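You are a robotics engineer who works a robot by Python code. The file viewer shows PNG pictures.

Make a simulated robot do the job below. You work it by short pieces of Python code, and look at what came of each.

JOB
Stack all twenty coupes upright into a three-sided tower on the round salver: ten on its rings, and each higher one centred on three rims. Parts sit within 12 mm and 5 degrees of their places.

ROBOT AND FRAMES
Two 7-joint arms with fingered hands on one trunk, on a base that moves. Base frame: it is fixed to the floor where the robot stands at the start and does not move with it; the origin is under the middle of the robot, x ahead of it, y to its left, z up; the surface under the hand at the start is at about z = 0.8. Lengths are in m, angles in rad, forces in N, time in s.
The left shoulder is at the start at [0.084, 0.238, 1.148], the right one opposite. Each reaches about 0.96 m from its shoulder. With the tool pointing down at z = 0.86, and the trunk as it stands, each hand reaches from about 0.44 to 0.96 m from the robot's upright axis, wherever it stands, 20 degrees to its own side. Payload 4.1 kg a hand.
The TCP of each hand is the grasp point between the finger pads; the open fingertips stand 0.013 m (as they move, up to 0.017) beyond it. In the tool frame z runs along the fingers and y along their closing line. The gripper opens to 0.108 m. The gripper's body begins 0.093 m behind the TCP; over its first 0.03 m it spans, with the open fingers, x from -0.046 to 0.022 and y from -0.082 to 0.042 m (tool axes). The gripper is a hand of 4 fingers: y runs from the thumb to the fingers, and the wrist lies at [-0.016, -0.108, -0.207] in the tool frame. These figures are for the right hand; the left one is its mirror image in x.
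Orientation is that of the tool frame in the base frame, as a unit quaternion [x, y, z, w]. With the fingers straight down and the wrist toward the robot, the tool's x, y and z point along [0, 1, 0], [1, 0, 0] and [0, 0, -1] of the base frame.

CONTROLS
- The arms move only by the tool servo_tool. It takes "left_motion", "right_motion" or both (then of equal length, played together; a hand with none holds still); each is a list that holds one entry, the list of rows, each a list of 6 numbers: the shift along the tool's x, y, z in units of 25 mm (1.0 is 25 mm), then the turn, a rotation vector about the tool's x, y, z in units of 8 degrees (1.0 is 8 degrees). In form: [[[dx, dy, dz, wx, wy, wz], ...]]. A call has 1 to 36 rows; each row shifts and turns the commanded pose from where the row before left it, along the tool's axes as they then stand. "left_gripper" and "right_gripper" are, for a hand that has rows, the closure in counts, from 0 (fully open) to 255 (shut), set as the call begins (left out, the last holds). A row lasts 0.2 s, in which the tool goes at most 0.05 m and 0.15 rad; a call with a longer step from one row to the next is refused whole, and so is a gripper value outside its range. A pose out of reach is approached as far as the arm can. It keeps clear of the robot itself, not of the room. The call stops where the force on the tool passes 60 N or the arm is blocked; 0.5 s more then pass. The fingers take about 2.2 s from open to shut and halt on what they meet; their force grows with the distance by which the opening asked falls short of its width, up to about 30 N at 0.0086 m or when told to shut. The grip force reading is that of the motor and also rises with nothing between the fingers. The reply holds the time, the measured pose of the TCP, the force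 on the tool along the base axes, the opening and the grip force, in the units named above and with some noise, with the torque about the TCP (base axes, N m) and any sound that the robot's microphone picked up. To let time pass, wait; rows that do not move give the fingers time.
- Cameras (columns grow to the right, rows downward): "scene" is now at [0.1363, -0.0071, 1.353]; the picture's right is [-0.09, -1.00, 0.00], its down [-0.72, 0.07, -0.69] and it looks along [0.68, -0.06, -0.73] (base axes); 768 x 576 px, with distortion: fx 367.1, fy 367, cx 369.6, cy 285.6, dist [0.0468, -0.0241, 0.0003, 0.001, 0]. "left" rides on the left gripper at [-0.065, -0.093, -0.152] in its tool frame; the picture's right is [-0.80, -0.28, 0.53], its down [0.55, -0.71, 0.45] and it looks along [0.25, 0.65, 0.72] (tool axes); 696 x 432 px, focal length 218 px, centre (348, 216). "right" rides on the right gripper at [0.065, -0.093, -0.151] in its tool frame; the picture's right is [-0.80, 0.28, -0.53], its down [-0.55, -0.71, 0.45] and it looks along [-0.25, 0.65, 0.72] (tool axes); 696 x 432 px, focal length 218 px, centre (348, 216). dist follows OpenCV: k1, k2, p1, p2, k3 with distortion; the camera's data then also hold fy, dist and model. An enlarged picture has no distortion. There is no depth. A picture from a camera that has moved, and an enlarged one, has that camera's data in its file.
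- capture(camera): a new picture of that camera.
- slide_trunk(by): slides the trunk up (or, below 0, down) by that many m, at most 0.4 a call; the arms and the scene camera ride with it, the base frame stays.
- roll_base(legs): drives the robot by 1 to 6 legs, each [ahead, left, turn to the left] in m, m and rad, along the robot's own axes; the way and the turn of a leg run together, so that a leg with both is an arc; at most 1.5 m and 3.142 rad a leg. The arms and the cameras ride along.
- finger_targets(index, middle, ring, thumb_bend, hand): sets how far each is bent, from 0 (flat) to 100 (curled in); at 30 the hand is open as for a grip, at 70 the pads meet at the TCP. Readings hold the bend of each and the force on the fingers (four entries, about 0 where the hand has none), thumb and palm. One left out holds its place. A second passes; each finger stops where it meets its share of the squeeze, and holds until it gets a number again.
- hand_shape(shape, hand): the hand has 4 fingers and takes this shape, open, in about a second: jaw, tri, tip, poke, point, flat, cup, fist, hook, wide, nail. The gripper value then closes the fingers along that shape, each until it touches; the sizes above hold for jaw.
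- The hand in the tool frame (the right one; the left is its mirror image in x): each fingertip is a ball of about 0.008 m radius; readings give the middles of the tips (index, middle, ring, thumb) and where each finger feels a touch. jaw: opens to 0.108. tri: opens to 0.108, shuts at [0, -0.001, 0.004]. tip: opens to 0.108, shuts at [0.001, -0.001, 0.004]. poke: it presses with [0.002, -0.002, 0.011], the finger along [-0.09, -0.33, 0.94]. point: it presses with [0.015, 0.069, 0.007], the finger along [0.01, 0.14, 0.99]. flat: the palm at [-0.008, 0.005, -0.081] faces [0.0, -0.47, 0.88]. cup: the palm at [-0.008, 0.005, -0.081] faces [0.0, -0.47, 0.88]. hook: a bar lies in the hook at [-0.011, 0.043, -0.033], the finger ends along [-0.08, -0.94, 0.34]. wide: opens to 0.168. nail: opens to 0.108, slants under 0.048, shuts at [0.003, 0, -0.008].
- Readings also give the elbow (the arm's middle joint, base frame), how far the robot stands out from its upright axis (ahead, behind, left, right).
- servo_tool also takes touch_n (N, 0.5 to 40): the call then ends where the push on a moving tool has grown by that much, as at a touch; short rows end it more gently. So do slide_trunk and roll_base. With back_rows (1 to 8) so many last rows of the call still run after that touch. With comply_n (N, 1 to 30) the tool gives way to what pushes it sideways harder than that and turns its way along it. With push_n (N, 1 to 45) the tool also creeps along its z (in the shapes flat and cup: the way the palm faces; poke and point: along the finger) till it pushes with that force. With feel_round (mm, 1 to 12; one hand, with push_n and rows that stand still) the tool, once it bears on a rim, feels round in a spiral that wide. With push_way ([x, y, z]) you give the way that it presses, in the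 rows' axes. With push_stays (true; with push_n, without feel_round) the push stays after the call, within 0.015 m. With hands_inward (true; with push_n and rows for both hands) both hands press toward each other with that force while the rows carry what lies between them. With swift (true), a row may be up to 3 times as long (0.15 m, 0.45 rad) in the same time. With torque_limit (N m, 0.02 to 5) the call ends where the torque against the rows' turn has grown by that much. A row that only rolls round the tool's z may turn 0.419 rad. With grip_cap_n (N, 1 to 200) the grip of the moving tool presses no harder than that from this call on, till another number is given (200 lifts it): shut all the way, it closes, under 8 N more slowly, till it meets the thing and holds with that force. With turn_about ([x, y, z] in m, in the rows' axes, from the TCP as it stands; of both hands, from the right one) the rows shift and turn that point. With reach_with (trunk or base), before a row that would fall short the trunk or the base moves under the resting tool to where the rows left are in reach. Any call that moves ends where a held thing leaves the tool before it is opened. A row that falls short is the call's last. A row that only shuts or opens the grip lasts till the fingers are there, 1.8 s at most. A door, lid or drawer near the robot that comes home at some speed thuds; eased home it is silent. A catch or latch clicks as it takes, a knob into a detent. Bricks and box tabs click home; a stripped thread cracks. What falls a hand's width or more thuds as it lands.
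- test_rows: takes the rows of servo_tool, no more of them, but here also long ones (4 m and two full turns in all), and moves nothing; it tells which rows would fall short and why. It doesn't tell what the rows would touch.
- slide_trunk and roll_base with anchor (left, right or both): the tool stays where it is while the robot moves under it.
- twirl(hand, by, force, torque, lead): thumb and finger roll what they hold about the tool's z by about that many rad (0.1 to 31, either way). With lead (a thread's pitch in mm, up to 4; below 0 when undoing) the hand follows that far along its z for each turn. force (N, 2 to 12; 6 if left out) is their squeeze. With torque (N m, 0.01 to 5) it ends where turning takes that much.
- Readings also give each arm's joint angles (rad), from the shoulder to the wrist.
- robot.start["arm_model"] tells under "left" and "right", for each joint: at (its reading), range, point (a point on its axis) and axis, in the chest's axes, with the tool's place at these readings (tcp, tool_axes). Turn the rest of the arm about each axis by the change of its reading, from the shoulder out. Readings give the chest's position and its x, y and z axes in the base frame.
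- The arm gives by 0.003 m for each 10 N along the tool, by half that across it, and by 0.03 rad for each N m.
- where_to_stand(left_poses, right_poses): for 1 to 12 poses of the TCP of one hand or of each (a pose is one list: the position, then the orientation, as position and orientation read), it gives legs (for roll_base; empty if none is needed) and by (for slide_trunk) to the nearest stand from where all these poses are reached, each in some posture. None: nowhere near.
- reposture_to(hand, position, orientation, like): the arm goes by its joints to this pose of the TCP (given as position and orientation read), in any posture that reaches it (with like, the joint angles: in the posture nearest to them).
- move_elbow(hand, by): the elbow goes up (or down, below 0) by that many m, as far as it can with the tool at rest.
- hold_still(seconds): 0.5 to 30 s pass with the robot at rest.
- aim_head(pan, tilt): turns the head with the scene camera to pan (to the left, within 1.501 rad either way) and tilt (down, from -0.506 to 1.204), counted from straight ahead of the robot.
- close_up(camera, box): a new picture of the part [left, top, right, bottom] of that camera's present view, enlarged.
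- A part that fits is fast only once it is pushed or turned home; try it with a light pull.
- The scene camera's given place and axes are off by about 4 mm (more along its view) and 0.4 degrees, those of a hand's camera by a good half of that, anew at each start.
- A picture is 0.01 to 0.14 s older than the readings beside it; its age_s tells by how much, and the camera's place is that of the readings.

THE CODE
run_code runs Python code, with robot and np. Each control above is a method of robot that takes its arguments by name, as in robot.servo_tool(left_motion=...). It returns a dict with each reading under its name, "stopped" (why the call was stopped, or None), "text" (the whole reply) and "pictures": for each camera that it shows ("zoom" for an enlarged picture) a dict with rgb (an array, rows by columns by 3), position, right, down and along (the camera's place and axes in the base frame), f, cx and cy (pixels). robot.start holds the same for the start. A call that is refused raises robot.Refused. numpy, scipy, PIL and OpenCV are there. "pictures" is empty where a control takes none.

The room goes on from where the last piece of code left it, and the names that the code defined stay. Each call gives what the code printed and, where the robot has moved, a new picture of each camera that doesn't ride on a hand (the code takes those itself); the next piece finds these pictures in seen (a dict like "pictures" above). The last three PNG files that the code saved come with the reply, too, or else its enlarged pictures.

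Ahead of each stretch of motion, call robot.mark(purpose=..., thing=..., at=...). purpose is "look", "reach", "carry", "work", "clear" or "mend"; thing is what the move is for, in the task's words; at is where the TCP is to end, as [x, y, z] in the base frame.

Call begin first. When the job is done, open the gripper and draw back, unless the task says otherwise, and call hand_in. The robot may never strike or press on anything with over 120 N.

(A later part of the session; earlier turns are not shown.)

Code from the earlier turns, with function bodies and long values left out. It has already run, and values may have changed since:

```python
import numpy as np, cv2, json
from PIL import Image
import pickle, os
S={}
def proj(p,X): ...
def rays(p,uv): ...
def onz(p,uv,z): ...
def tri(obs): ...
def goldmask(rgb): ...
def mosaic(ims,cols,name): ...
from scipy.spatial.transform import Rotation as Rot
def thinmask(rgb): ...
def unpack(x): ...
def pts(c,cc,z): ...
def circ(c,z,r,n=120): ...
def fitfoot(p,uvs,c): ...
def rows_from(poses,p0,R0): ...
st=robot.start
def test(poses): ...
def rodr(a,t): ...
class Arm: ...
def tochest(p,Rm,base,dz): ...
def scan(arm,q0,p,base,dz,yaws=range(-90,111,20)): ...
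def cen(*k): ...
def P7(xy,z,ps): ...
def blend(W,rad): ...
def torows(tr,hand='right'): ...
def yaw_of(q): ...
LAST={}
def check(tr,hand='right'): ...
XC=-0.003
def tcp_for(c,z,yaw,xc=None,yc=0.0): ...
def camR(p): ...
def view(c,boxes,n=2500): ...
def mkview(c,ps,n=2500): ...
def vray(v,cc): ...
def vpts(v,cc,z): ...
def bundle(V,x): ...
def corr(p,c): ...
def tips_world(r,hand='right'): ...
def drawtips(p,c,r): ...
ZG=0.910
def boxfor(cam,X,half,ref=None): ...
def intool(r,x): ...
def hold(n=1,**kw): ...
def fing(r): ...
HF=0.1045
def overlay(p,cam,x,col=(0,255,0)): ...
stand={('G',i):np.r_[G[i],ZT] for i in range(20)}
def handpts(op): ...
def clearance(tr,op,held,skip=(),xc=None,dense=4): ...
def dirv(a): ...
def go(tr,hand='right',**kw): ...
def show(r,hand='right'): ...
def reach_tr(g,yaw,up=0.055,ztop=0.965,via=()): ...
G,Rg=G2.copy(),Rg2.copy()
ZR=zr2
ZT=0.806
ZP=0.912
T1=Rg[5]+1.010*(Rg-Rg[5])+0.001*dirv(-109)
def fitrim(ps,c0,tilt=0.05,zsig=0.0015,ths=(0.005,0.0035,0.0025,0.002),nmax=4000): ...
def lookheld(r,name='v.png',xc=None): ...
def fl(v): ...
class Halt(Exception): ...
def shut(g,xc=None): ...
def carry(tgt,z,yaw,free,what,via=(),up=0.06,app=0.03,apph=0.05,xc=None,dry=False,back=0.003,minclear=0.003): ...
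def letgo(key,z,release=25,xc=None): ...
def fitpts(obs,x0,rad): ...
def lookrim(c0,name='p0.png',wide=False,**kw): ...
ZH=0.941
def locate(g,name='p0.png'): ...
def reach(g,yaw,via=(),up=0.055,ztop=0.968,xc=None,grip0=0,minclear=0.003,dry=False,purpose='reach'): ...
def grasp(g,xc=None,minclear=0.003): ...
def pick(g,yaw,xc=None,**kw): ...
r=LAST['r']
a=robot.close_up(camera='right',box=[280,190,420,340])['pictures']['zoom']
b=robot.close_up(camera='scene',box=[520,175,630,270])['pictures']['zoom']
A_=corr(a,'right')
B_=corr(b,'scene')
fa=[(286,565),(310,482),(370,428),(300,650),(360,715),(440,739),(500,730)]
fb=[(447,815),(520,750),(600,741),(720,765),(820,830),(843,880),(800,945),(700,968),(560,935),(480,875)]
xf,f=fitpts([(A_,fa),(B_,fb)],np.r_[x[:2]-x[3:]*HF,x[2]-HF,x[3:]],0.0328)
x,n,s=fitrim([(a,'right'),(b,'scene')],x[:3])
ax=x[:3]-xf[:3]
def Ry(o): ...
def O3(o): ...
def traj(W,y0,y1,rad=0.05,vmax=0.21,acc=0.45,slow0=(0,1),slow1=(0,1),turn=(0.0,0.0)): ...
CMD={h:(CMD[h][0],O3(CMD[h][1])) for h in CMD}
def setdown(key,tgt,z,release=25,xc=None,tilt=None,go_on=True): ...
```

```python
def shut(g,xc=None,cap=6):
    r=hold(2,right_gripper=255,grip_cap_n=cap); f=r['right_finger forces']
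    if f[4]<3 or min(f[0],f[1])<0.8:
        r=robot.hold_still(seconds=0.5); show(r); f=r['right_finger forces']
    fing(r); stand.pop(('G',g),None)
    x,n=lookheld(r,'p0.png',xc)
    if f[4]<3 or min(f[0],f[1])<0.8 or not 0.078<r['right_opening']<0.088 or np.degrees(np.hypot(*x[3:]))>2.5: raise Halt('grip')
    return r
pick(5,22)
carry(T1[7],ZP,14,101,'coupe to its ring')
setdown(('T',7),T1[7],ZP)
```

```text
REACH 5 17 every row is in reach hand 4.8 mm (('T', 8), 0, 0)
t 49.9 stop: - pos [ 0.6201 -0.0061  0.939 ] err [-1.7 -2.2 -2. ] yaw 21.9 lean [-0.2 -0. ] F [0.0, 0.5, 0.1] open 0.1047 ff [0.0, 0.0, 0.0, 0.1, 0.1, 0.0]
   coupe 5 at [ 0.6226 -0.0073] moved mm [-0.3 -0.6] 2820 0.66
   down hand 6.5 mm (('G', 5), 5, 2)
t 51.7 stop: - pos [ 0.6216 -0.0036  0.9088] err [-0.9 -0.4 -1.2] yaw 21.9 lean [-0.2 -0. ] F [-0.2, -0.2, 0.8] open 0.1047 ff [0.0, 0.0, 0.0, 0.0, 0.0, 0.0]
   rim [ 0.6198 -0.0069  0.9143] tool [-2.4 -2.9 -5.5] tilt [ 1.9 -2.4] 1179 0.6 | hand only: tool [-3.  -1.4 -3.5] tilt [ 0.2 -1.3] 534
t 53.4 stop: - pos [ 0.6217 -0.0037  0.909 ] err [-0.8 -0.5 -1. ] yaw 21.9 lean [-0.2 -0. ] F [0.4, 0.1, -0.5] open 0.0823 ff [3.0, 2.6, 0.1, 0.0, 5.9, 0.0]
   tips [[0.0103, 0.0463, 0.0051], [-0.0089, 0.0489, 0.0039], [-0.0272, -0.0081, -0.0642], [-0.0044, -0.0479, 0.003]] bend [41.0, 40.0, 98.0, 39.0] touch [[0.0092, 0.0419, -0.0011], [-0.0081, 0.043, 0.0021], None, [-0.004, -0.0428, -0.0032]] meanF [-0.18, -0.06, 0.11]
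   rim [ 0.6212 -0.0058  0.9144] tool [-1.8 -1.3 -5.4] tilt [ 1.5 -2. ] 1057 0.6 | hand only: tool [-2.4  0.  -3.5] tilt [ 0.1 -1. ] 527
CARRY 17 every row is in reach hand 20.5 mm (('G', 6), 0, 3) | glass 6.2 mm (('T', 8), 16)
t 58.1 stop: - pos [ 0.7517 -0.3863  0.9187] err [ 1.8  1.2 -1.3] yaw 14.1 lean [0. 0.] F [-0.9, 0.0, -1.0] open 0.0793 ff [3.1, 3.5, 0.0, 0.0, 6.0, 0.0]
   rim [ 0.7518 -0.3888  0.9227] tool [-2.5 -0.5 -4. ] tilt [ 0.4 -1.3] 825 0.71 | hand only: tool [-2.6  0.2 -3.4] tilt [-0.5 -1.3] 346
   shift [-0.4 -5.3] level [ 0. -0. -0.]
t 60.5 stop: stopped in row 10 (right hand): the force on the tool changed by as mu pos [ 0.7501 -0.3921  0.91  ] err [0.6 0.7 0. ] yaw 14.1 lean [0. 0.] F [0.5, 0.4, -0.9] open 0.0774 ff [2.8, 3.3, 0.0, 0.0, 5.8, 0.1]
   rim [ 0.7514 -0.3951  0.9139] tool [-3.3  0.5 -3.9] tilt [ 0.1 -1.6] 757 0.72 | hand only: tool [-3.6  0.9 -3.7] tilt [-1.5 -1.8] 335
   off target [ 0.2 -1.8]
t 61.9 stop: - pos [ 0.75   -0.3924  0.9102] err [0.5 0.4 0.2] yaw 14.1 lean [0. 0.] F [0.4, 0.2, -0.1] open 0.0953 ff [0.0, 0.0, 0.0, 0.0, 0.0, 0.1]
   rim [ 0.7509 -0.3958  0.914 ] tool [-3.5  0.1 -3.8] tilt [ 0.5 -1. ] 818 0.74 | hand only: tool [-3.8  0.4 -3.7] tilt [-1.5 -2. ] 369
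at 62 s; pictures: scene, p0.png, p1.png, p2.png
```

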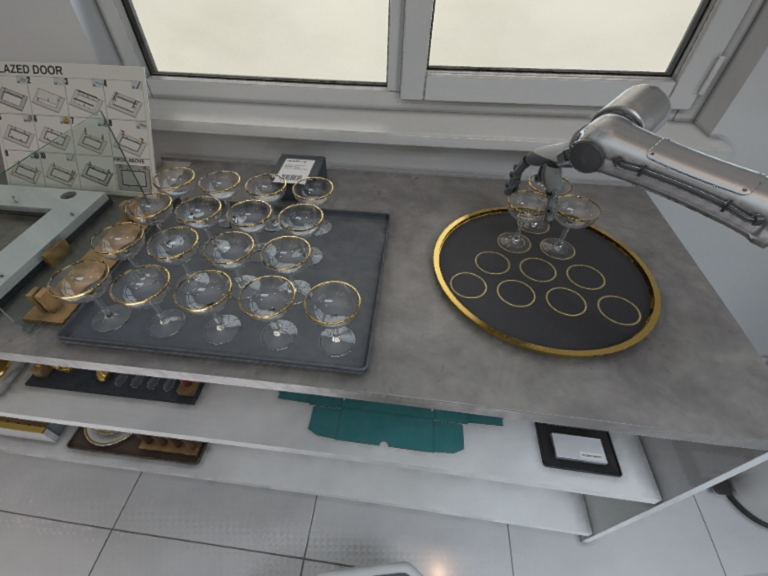

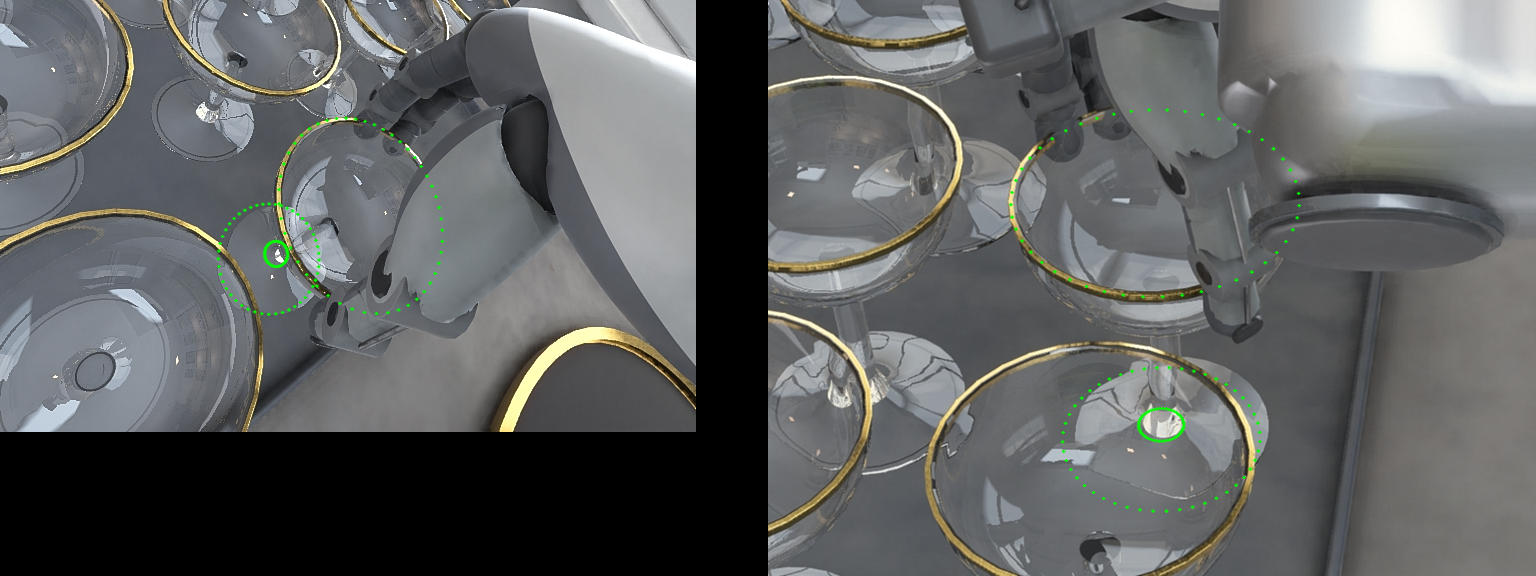

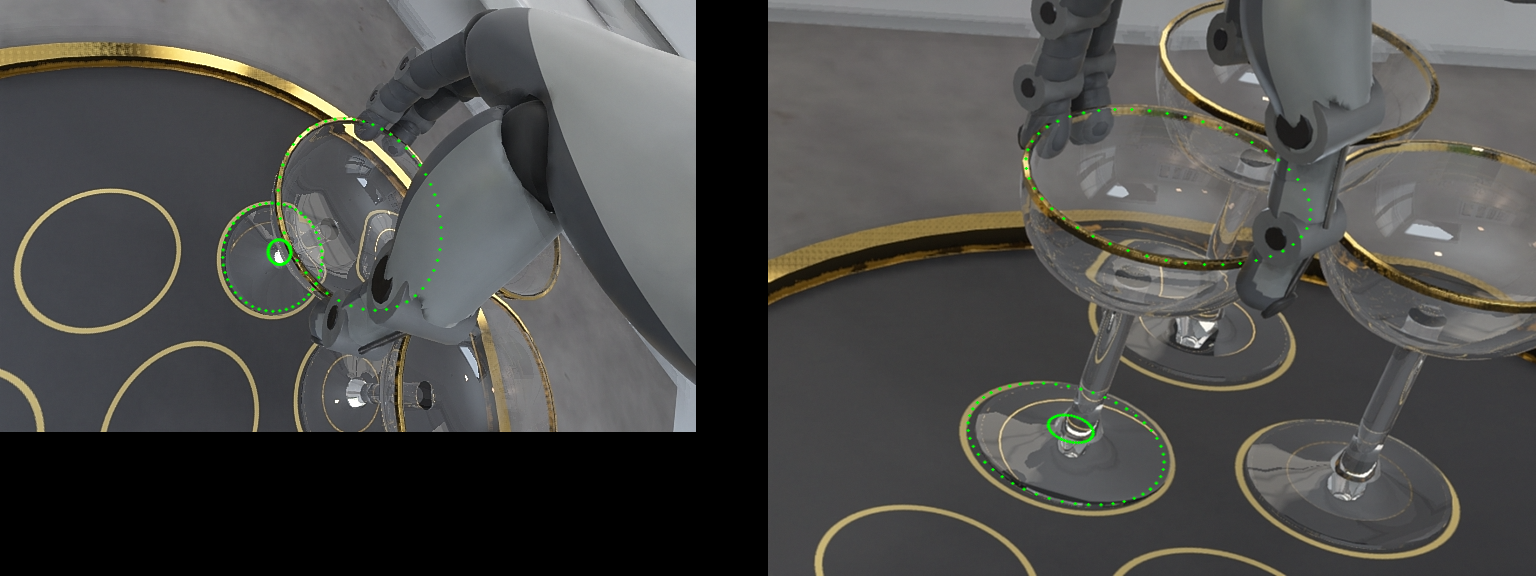

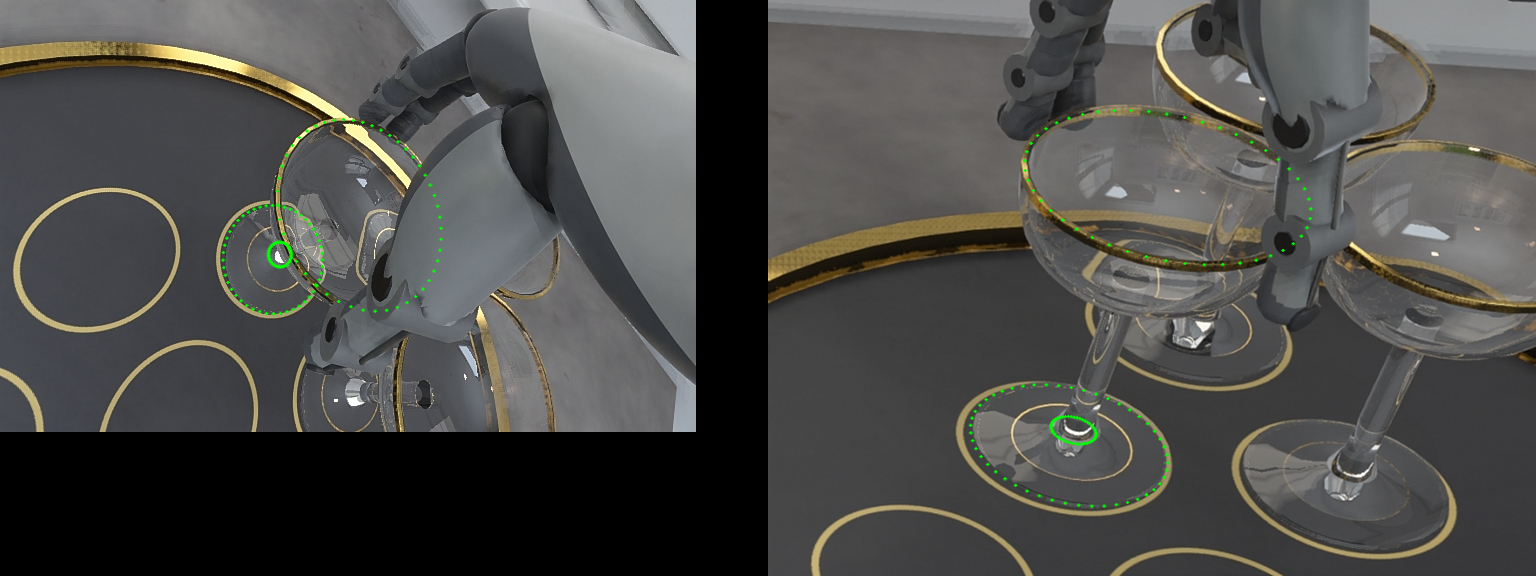

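```python
TB=np.radians([0.4,-0.9])
_lookheld=lookheld
def lookheld(r,name='v.png',xc=None):
    x,n=_lookheld(r,name,xc); x=x.copy(); x[3:]-=TB; return x,n
def shut(g,xc=None,cap=6):
    r=hold(2,right_gripper=255,grip_cap_n=cap); f=r['right_finger forces']
    if f[4]<3 or min(f[0],f[1])<0.8:
        r=robot.hold_still(seconds=0.5); show(r); f=r['right_finger forces']
    stand.pop(('G',g),None)
    x,n=lookheld(r,'p0.png',xc)
    if f[4]<3 or min(f[0],f[1])<0.8 or not 0.075<r['right_opening']<0.089 or np.degrees(np.hypot(*x[3:]))>3: fing(r); raise Halt('grip')
    return r
def letgo(key,z,release=25,xc=None):
    robot.mark(purpose='clear',thing='coupe just set down',at=fl(CMD['right'][0]+[0,0,0.05]))
    r=hold(1,right_gripper=release)
    x,n=lookheld(r,'p2.png',xc); stand[key]=np.r_[x[:2],z-(ZG-0.806)-0.0]; return x
def setdown(key,tgt,z,release=25,xc=None,tilt=None,go_on=True):
    p,o=CMD['right']; x=LAST['x']; nn=x[3:] if tilt is None else np.array(tilt)
    lev=np.degrees(np.hypot(*nn))>2.0
    do=np.r_[0,np.degrees(nn[1]),-np.degrees(nn[0])]*(1.0 if lev else 0.0)
    err=(np.array(LAST['r']['right_position'])-p)[:2]
    d=tgt-(x[:2]-(0 if lev else 0.3)*nn*HF)+0.4*err; print('   shift',np.round(d*1000,1),'level',np.round(do,1))
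    if np.linalg.norm(d)>0.009: raise Halt('large shift')
    zz=[p[2]-0.0015,p[2]-0.003,p[2]-0.0045]+list(np.arange(p[2]-0.006,z-0.007,-0.0013))
    tr=[(np.r_[p[:2]+d*min(1,(i+1)/3),q],o+do*min(1,(i+1)/3)) for i,q in enumerate(zz)]
    r=go(tr,touch_n=1.2); zt_=r['right_position'][2]
    if not r['stopped'] or abs(zt_-z)>0.0032: raise Halt('touch height %.4f'%zt_)
    x,n=lookheld(r,'p1.png',xc); print('   off target',np.round((x[:2]-tgt)*1000,1))
    if np.linalg.norm(x[:2]-tgt)>0.004 or np.degrees(np.hypot(*x[3:]))>2.8: raise Halt('set pose')
    if go_on: return letgo(key,z,release,xc)
ZP=0.911
pick(0,28)
carry(T1[5],ZP,68,161,'coupe to the middle ring')
setdown(('T',5),T1[5],ZP)
```

```text
REACH 0 17 every row is in reach hand 7.3 mm (('T', 7), 0, 0)
t 65.7 stop: - pos [0.5196 0.0192 0.9405] err [ 1.4 -0.  -0.5] yaw 28.2 lean [ 0.  -0.2] F [-0.3, 0.5, 0.9] open 0.1041 ff [0.0, 0.0, 0.1, 0.1, 0.0, 0.0]
   coupe 0 at [0.5187 0.0161] moved mm [-0.9 -0.5] 5372 0.78
   down hand 7.3 mm (('G', 0), 4, 0)
t 68.0 stop: - pos [0.5162 0.0192 0.9109] err [-0.8  0.2  0.9] yaw 28.2 lean [ 0.  -0.2] F [-0.2, -0.7, 0.1] open 0.1041 ff [0.0, 0.1, 0.0, 0.0, 0.1, 0.0]
   rim [0.5162 0.0162 0.9158] tool [-2.7 -1.4 -4.9] tilt [1.6 0.7] 2346 0.73 | hand only: tool [-2.5 -0.9 -2.8] tilt [ 2.3 -0.8] 870
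t 69.9 stop: - pos [0.5169 0.0181 0.9109] err [-0.1 -0.9  0.9] yaw 28.2 lean [ 0.  -0.2] F [-0.5, 0.0, -0.2] open 0.0801 ff [3.2, 3.1, 0.1, 0.0, 6.3, 0.0]
   rim [0.5195 0.0154 0.9131] tool [-3.7  1.  -2.2] tilt [-0.7 -0.5] 2354 0.64 | hand only: tool [-3.4 -0.4 -3.1] tilt [ 1.6 -1.5] 852
CARRY 18 every row is in reach hand 16.3 mm (('G', 1), 0, 3) | glass 6.3 mm (('T', 7), 17)
t 74.8 stop: - pos [ 0.6555 -0.4065  0.9167] err [ 1.2  2.3 -2.3] yaw 68.1 lean [-0.1  0.1] F [1.0, -0.2, -1.2] open 0.0787 ff [3.0, 3.4, 0.0, 0.0, 6.4, 0.0]
   rim [ 0.6586 -0.4093  0.9206] tool [-4.  -1.4 -3.9] tilt [1.5 0.3] 718 0.78 | hand only: tool [-3.9 -1.6 -4. ] tilt [ 2.4 -2.1] 298
   shift [2.4 0. ] level [ 0.  0. -0.]
t 76.8 stop: stopped in row 8 (right hand): the force on the tool changed by as muc pos [ 0.655  -0.4109  0.9118] err [-1.7 -2.1  0. ] yaw 68.1 lean [-0.1  0.1] F [0.2, 0.2, -0.9] open 0.0787 ff [3.0, 3.1, 0.0, 0.0, 6.0, 0.0]
   rim [ 0.6596 -0.4098  0.9145] tool [-3.9  2.8 -2.7] tilt [ 0.4 -0.5] 723 0.77 | hand only: tool [-3.9  2.3 -3.6] tilt [ 1.  -1.3] 258
   off target [-0.3  1.1]
t 78.2 stop: - pos [ 0.6551 -0.4107  0.9119] err [-1.6 -1.9  0.1] yaw 68.1 lean [-0.1  0.1] F [0.5, -0.3, 0.6] open 0.0958 ff [0.0, 0.1, 0.0, 0.1, 0.0, 0.0]
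   rim [ 0.6598 -0.4098  0.9146] tool [-4.   2.6 -2.7] tilt [ 0.3 -0.5] 803 0.76 | hand only: tool [-4.   2.5 -3.3] tilt [ 0.5 -1.2] 279
at 78 s; pictures: scene, p0.png, p1.png, p2.png
```

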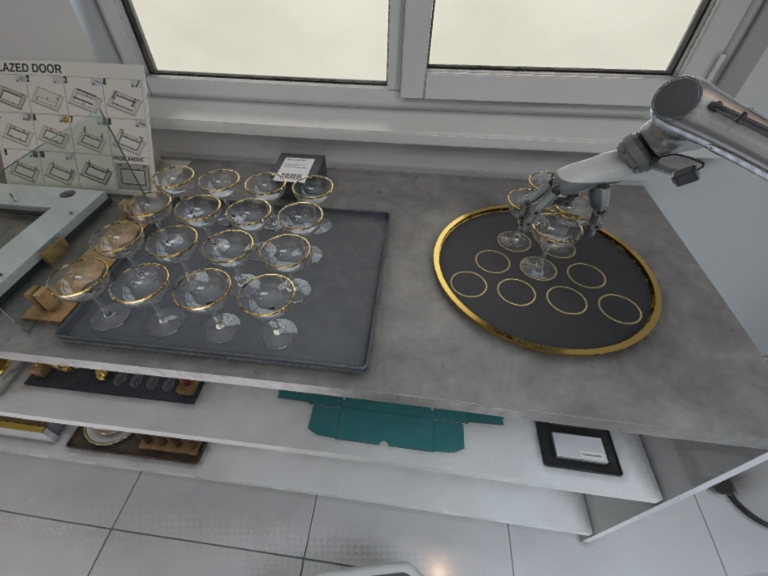

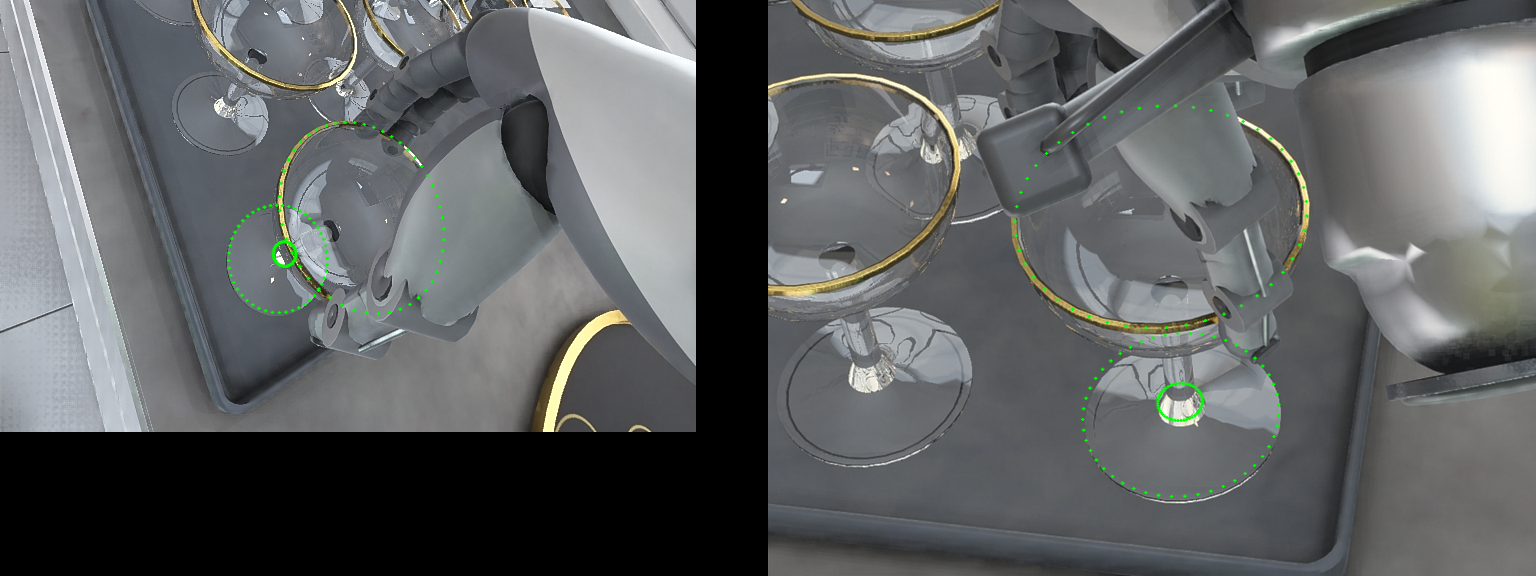

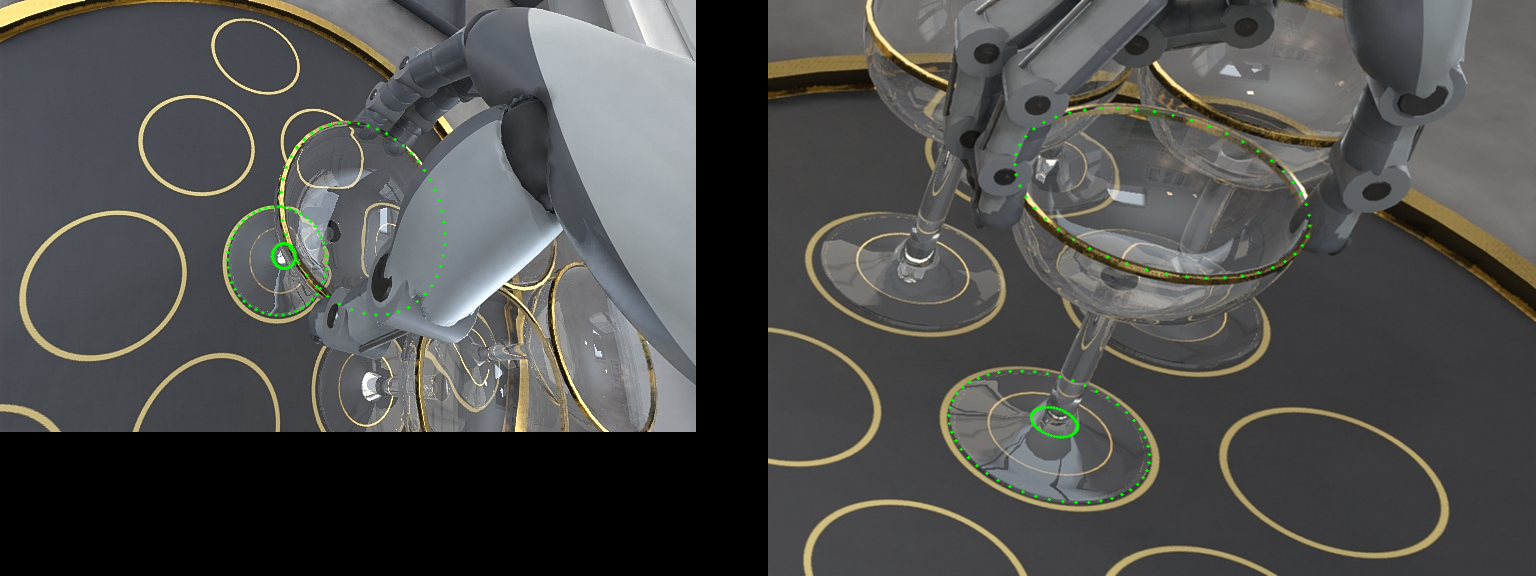

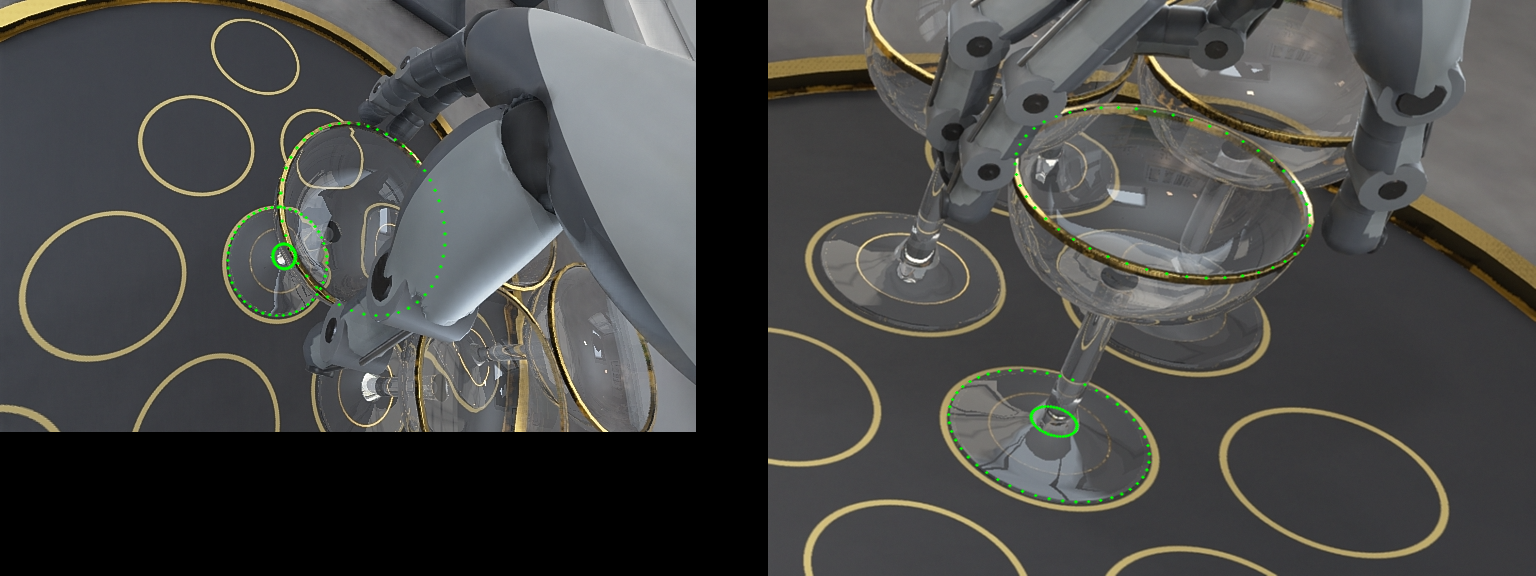

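```python
def _lookheld(r,name='v.png',xc=None):
    ra=robot.close_up(camera='right',box=[200,150,480,380]); a=ra['pictures']['zoom']; r=ra if 'right_position' in ra else r
    LAST['now']=r
    M=Rot.from_quat(r['right_orientation']).as_matrix(); c0=np.array(r['right_position'])+M@np.array([XC if xc is None else xc,0,-0.0035])
    X=np.vstack([circ(c0,c0[2]+0.02,0.06),circ(c0,c0[2]-0.11,0.05)]); ps=[(a,'right')]
    bx=boxfor('scene',X,4)
    if bx[2]-bx[0]>30 and bx[3]-bx[1]>30: ps.append((robot.close_up(camera='scene',box=bx)['pictures']['zoom'],'scene'))
    xh,nh,sh=fitrim(ps[:1],c0,tilt=0.03,zsig=0.001); x,n,s=fitrim(ps,c0)
    LAST['off']=intool(r,x)[:2]-[XC if xc is None else xc,0]; LAST['ps']=ps
    print('   rim',x[:3],'tool',np.round(intool(r,x)*1000,1),'tilt',np.round(np.degrees(x[3:]),1),n,round(s,2),'| hand: tool',np.round(intool(r,xh)*1000,1),'tilt',np.round(np.degrees(xh[3:]),1),nh,'err now',np.round((np.array(r['right_position'])-CMD['right'][0])*1000,1))
    if name: mosaic([overlay(p,c,x) for p,c in ps],2,name)
    return x,n
def grasp(g,xc=None,minclear=0.003):
    x,n,s=locate(g)
    if n<500 or s>0.95 or np.linalg.norm(x[:2]-G[g])>0.003: raise Halt('coupe not where expected')
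    p,yaw=CMD['right']; G[g]=(G[g]+x[:2])/2; stand[('G',g)]=np.r_[G[g],ZT]
    e=tcp_for(G[g],ZG,yaw,xc)
    n=int(np.ceil((p[2]-e[2])/0.0049)); tr=[(np.r_[p[:2]+(e-p)[:2]*min(1,(i+1)/2),p[2]+(e[2]-p[2])*(i+1)/n],yaw) for i in range(n)]
    cl=clearance(tr,0.105,False); print('   down',cl[0])
    if cl[1]<minclear: raise Halt('tight')
    r=go(tr,touch_n=2.5)
    if r['stopped']: raise Halt('touch on the way down')
    x,n=lookheld(r,'p0.png',xc)
    if n<300 or np.abs(LAST['off']).max()>0.004: raise Halt('off centre %s'%LAST['off'])
    return shut(g,xc)
def carry(tgt,z,yaw,free,what,via=(),up=0.06,app=0.03,apph=0.05,xc=None,dry=False,back=0.003,minclear=0.003,hover=0.009):
    p,y0=CMD['right']; fv=np.r_[dirv(free),0]
    e=tcp_for(tgt,z+hover,yaw,xc)+back*fv
    W=[p,p+[0,0,up]]+[np.array(v) for v in via]+[e+app*fv+[0,0,apph],e]
    tr=traj(W,y0,yaw,rad=[up-0.02]+[0.12]*len(via)+[np.hypot(app,apph)-0.02],vmax=0.2,slow0=(0.01,0.05),slow1=(0.018,0.04),turn=(0.04,0.04))
    c=check(tr); cl=clearance(tr,0.084,True,xc=xc); print('CARRY',len(tr),c,cl[0])
    if dry: return tr
    if not c.startswith('every') or min(cl[1:])<minclear: raise Halt('carry path')
    robot.mark(purpose='carry',thing=what,at=fl(tcp_for(tgt,z,yaw,xc)))
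    r=go(tr)
    if r['stopped'] or r['right_finger forces'][4]<3: raise Halt('carry')
    x,n=lookheld(r,'p1.png',xc); LAST['x']=x; LAST['r']=LAST['now']
    if n<300 or np.degrees(np.hypot(*x[3:]))>3 or np.abs(LAST['off']).max()>0.004: raise Halt('held pose')
    return r
pick(16,20)
carry(T1[6],ZP,-47,221,'coupe to its ring',via=[(0.80,-0.09,0.975),(0.535,-0.36,0.975)],app=0.045)
setdown(('T',6),T1[6],ZP)
```

```text
REACH 16 17 every row is in reach hand 7.7 mm (('T', 5), 0, 0)
t 82.8 stop: - pos [0.8534 0.0521 0.9418] err [ 1.1 -0.6  0.8] yaw 20.2 lean [-0.2 -0.1] F [-0.2, -0.2, 0.1] open 0.1049 ff [0.0, 0.0, 0.0, 0.0, 0.0, 0.1]
   coupe 16 at [0.8526 0.0502] moved mm [-0.6  0.3] 2646 0.66
   down hand 7.6 mm (('G', 16), 5, 2)
t 84.7 stop: - pos [0.8496 0.0524 0.91  ] err [-2.3 -0.5  0. ] yaw 20.2 lean [-0.3  0. ] F [-0.5, 0.4, 0.0] open 0.1049 ff [0.1, 0.0, 0.0, 0.0, 0.0, 0.0]
   rim [0.8519 0.0496 0.914 ] tool [-3.4  1.2 -4. ] tilt [ 0.4 -0.2] 1415 0.65 | hand: tool [-3.7  1.3 -3.6] tilt [-0.2 -0.3] 661 err now [-2.3 -0.5  0. ]
t 86.2 stop: - pos [0.8497 0.0523 0.91  ] err [-2.2 -0.6  0. ] yaw 20.2 lean [-0.3  0. ] F [0.6, -0.3, 1.1] open 0.081 ff [3.6, 2.5, 0.0, 0.0, 6.0, 0.1]
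   rim [0.8527 0.0502 0.914 ] tool [-3.  2. -4.] tilt [ 0.5 -0.1] 1358 0.63 | hand: tool [-3.1  2.2 -3.7] tilt [-0.  -0.3] 643 err now [-2.2 -0.6  0. ]
CARRY 25 every row is in reach hand 16.9 mm (('T', 8), 24, 0) | glass 7.9 mm (('T', 5), 24)
t 92.4 stop: - pos [ 0.6288 -0.4979  0.9191] err [-0.6  0.4 -0.9] yaw -47.1 lean [-0.   0.1] F [-0.1, -0.5, -0.7] open 0.0793 ff [4.1, 2.6, 0.0, 0.0, 6.3, 0.1]
   rim [ 0.6265 -0.501   0.9221] tool [-3.8  0.7 -3. ] tilt [-0.8 -1.9] 828 0.9 | hand: tool [-3.1  1.2 -3.8] tilt [-1.3 -0.2] 284 err now [-0.6  0.4 -0.9]
   shift [2.1 2.2] level [ 0. -0.  0.]
t 94.6 stop: stopped in row 8 (right hand): the force on the tool changed by as muc pos [ 0.6316 -0.4948  0.9124] err [0.1 1.3 0. ] yaw -47.1 lean [-0.1 -0. ] F [0.0, -0.5, -0.4] open 0.0792 ff [4.2, 2.4, 0.0, 0.0, 5.9, 0.0]
   rim [ 0.6312 -0.5005  0.9128] tool [-4.2  3.9 -0.4] tilt [ 0.1 -0.4] 895 0.84 | hand: tool [-3.1  2.8 -3.6] tilt [-0.3 -0.1] 264 err now [0.1 1.3 0. ]
   off target [ 1.8 -2.1]
t 95.9 stop: - pos [ 0.6311 -0.4964  0.9127] err [-0.4 -0.3  0.3] yaw -47.1 lean [-0.   0.1] F [0.2, -1.0, 0.1] open 0.0971 ff [0.0, 0.0, 0.1, 0.0, 0.1, 0.1]
   rim [ 0.6296 -0.4999  0.9141] tool [-3.5  1.5 -1.4] tilt [ 0.3 -0.7] 895 0.82 | hand: tool [-2.8 -0.3 -2.8] tilt [ 0.6 -4.3] 323 err now [-0.4 -0.3  0.3]
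at 96 s; pictures: scene, p0.png, p1.png, p2.png
```

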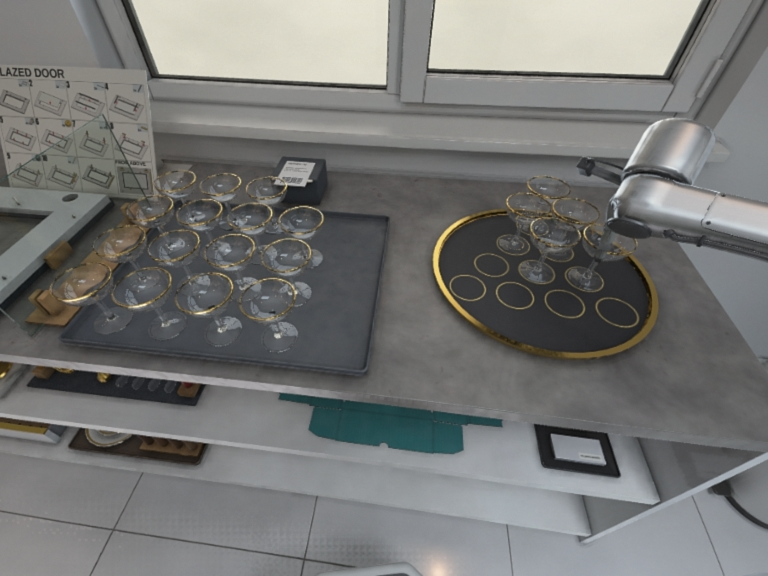

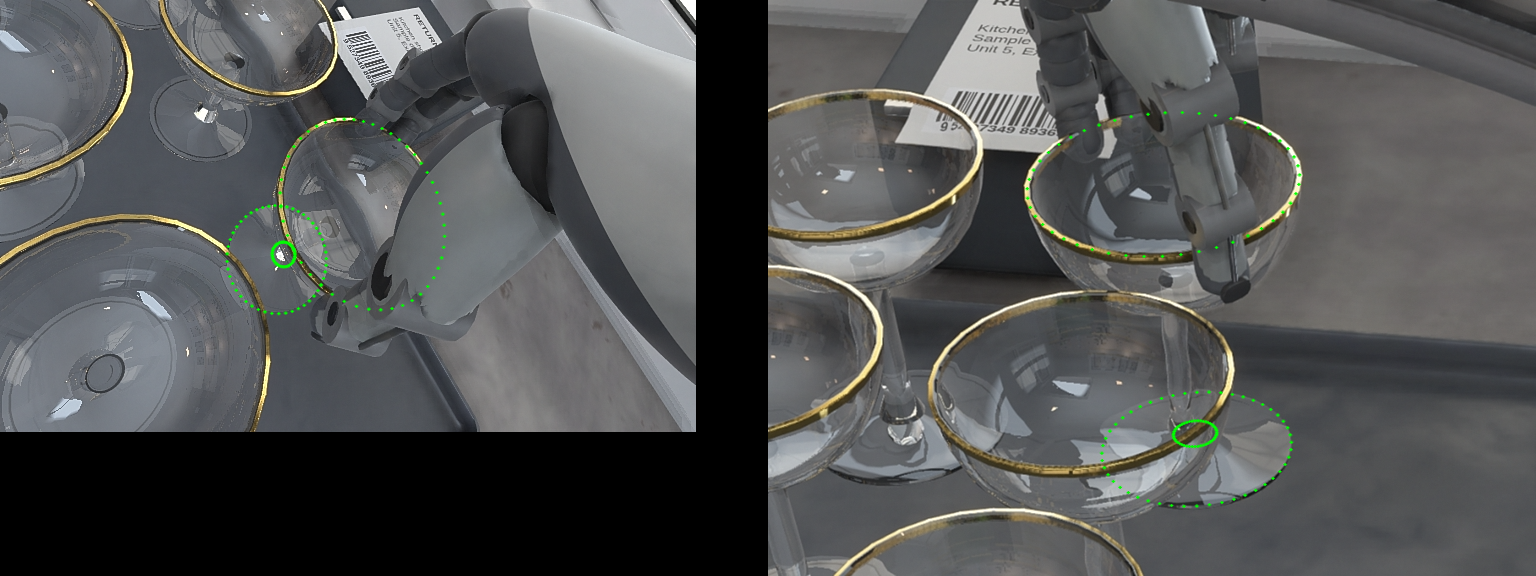

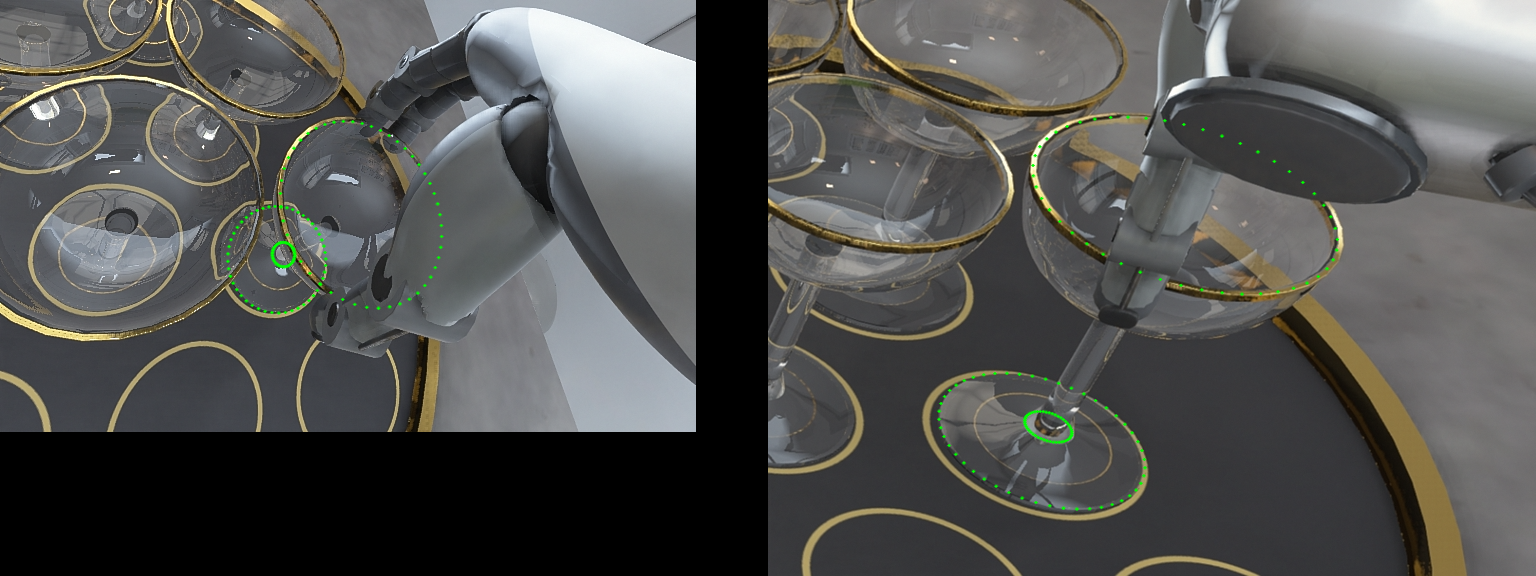

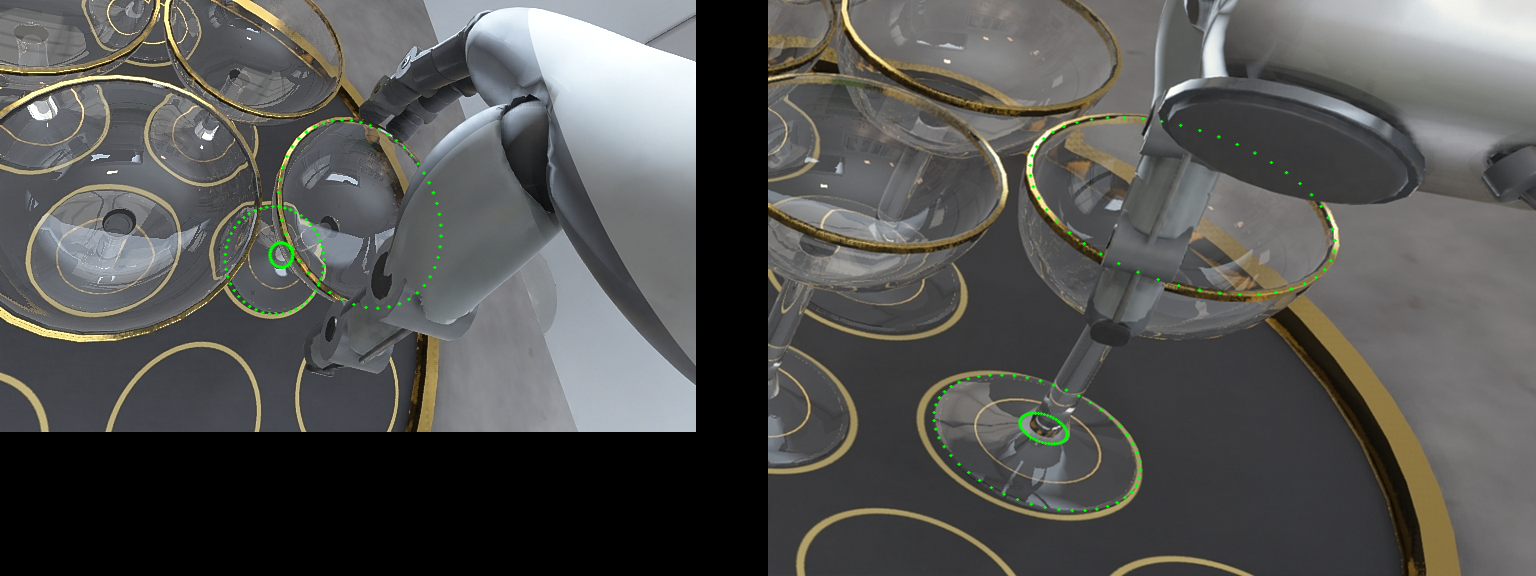

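```python
_p=S['right0']; _Rt=Rot.from_quat(st['right_orientation']).as_matrix()
CAMR=_Rt.T@camR(_p); CAMP=_Rt.T@(_p['position']-np.array(st['right_position'])); print(CAMP)
def toolpose(a):
    Rt=camR(a)@CAMR.T; return {'right_position':a['position']-Rt@CAMP,'right_orientation':Rot.from_matrix(Rt).as_quat()}
def _lookheld(r,name='v.png',xc=None):
    a=robot.close_up(camera='right',box=[200,150,480,380])['pictures']['zoom']; r=toolpose(a)
    LAST['now']=r
    M=Rot.from_quat(r['right_orientation']).as_matrix(); c0=np.array(r['right_position'])+M@np.array([XC if xc is None else xc,0,-0.0035])
    X=np.vstack([circ(c0,c0[2]+0.02,0.06),circ(c0,c0[2]-0.11,0.05)]); ps=[(a,'right')]
    bx=boxfor('scene',X,4)
    if bx[2]-bx[0]>30 and bx[3]-bx[1]>30: ps.append((robot.close_up(camera='scene',box=bx)['pictures']['zoom'],'scene'))
    xh,nh,sh=fitrim(ps[:1],c0,tilt=0.03,zsig=0.001); x,n,s=fitrim(ps,c0)
    LAST['off']=intool(r,x)[:2]-[XC if xc is None else xc,0]; LAST['ps']=ps
    print('   rim',x[:3],'tool',np.round(intool(r,x)*1000,1),'tilt',np.round(np.degrees(x[3:]),1),n,round(s,2),'| hand: tool',np.round(intool(r,xh)*1000,1),'tilt',np.round(np.degrees(xh[3:]),1),nh,'err now',np.round((np.array(r['right_position'])-CMD['right'][0])*1000,1))
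    if name: mosaic([overlay(p,c,x) for p,c in ps],2,name)
    return x,n
pick(11,22)
carry(T1[2],ZP,68,161,'coupe to its ring',via=[(0.68,-0.10,0.972)])
setdown(('T',2),T1[2],ZP)
os.replace('p2.png','q2.png')
pick(6,22)
carry(T1[3],ZP,-47,221,'coupe to the corner ring',via=[(0.60,-0.08,0.972),(0.45,-0.39,0.975)],app=0.045)
setdown(('T',3),T1[3],ZP)
```

```text
[ 0.0658 -0.0927 -0.1511]
REACH 11 19 every row is in reach hand 6.6 mm (('T', 6), 0, 0)
t 100.9 stop: - pos [0.7474 0.0758 0.9395] err [-1.2 -0.2 -1.5] yaw 21.9 lean [-0.2 -0.1] F [0.5, 0.6, -0.3] open 0.106 ff [0.1, 0.0, 0.0, 0.0, 0.1, 0.0]
   coupe 11 at [0.7488 0.0734] moved mm [-0.9  0.2] 2609 0.65
   down hand 7.6 mm (('G', 11), 5, 2)
t 102.7 stop: - pos [0.747  0.0764 0.9086] err [-1.1  0.3 -1.4] yaw 21.9 lean [-0.2 -0.1] F [0.1, -0.2, -0.8] open 0.106 ff [0.0, 0.0, 0.0, 0.0, 0.1, 0.0]
   rim [0.7474 0.0732 0.9141] tool [-2.5 -0.1 -6.9] tilt [ 1.1 -0.1] 1205 0.63 | hand: tool [-3.2  1.6 -3.7] tilt [-0.3 -0.9] 621 err now [-1.5 -0.6 -2.8]
t 104.4 stop: - pos [0.7469 0.0762 0.9084] err [-1.2  0.1 -1.6] yaw 21.9 lean [-0.2 -0.1] F [-0.5, -0.9, 0.6] open 0.083 ff [1.8, 2.3, 0.1, 0.1, 4.2, 0.0]
   rim [0.7476 0.0737 0.9143] tool [-1.9  0.4 -7.3] tilt [ 0.9 -0.3] 1207 0.63 | hand: tool [-2.6  2.3 -3.7] tilt [-0.2 -1. ] 598 err now [-1.6 -0.8 -2.9]
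CARRY 21 every row is in reach hand 20.7 mm (('T', 5), 20, 1) | glass 7.3 mm (('T', 5), 20)
t 109.9 stop: - pos [ 0.5624 -0.4271  0.9186] err [-0.5 -0.9 -1.4] yaw 67.7 lean [-0.2  0.2] F [0.3, -0.3, -1.2] open 0.0791 ff [2.7, 3.0, 0.0, 0.0, 5.0, 0.0]
   rim [ 0.5657 -0.4266  0.9232] tool [-2.5  1.9 -3.8] tilt [ 1.5 -2.1] 848 0.7 | hand: tool [-2.4  1.6 -3.9] tilt [ 2.3 -2.1] 346 err now [-0.2 -1.2 -0.6]
   shift [ 3.3 -2.8] level [ 0. -0. -0.]
t 112.3 stop: stopped in row 10 (right hand): the force on the tool changed by as mu pos [ 0.5659 -0.43    0.9097] err [-0.3 -1.   0. ] yaw 67.7 lean [-0.2  0.2] F [0.2, -0.2, -0.7] open 0.0779 ff [2.5, 2.4, 0.0, 0.0, 4.6, 0.0]
   rim [ 0.57   -0.43    0.9129] tool [-2.6  2.3 -3.2] tilt [ 0.2 -1.2] 831 0.66 | hand: tool [-2.5  1.9 -3.9] tilt [ 0.8 -1.2] 398 err now [ 0.5 -2.1  0. ]
   off target [ 1.4 -1.7]
t 113.7 stop: - pos [ 0.5659 -0.43    0.9099] err [-0.3 -1.   0.2] yaw 67.7 lean [-0.2  0.3] F [-0.1, -0.2, 0.9] open 0.0957 ff [0.1, 0.0, 0.0, 0.0, 0.0, 0.0]
   rim [ 0.5697 -0.4301  0.9131] tool [-2.4  2.1 -3.2] tilt [ 0.5 -0.9] 843 0.69 | hand: tool [-2.5  1.8 -3.9] tilt [ 1.1 -1.6] 410 err now [ 0.4 -2.2  0.2]
REACH 6 18 every row is in reach hand 7.8 mm (('T', 2), 0, 0)
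t 118.3 stop: - pos [0.6451 0.0987 0.9395] err [-0.1 -0.7 -1.5] yaw 21.9 lean [ 0.  -0.2] F [-0.1, 0.2, 0.6] open 0.1046 ff [0.1, 0.1, 0.1, 0.1, 0.0, 0.1]
   coupe 6 at [0.6463 0.0961] moved mm [-0.1 -0.5] 2734 0.63
   down hand 7.6 mm (('G', 6), 5, 2)
t 120.1 stop: - pos [0.6462 0.0973 0.9094] err [ 1.  -1.8 -0.6] yaw 21.9 lean [-0.  -0.3] F [-1.3, 0.6, 0.2] open 0.1046 ff [0.0, 0.0, 0.1, 0.0, 0.0, 0.1]
   rim [0.6466 0.0964 0.9129] tool [-1.3  1.6 -2.7] tilt [ 0.1 -1.1] 1272 0.64 | hand: tool [-1.4  1.3 -3.7] tilt [-0.3 -0.7] 669 err now [-0.6 -2.2  0.2]
t 122.0 stop: - pos [0.6463 0.0974 0.9093] err [ 1.1 -1.7 -0.7] yaw 21.9 lean [-0.  -0.3] F [-0.3, -0.2, -0.8] open 0.0786 ff [3.1, 3.4, 0.1, 0.1, 6.3, 0.0]
   rim [0.6458 0.0965 0.9133] tool [-1.   0.9 -3.4] tilt [-0.1 -1.4] 1230 0.59 | hand: tool [-1.1  0.8 -3.7] tilt [-0.1 -0.9] 630 err now [-0.6 -2.1 -0. ]
CARRY 25 right hand would fall short: row 13, 14, 15 (row 13: joint 4, 6 at its end (1 is at the shoulder); short by 0.039 m and 0.087 rad; another posture of the arm reaches the last pose; with reach_with the robot looks for a place from which the rows are in reach) hand 15.1 mm (('T', 6), 24, 0) | glass 5.8 mm (('T', 2), 24)
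Traceback (most recent call last):
  File "code32", line 23, in <module>
    carry(T1[3],ZP,-47,221,'coupe to the corner ring',via=[(0.60,-0.08,0.972),(0.45,-0.39,0.975)],app=0.045)
    ~~~~~^^^^^^^^^^^^^^^^^^^^^^^^^^^^^^^^^^^^^^^^^^^^^^^^^^^^^^^^^^^^^^^^^^^^^^^^^^^^^^^^^^^^^^^^^^^^^^^^^^^
  File "code31", line 34, in carry
    if not c.startswith('every') or min(cl[1:])<minclear: raise Halt('carry path')
                                                          ^^^^^^^^^^^^^^^^^^^^^^^^
Halt: carry path
at 122 s; pictures: scene, p1.png, q2.png, p0.png
```

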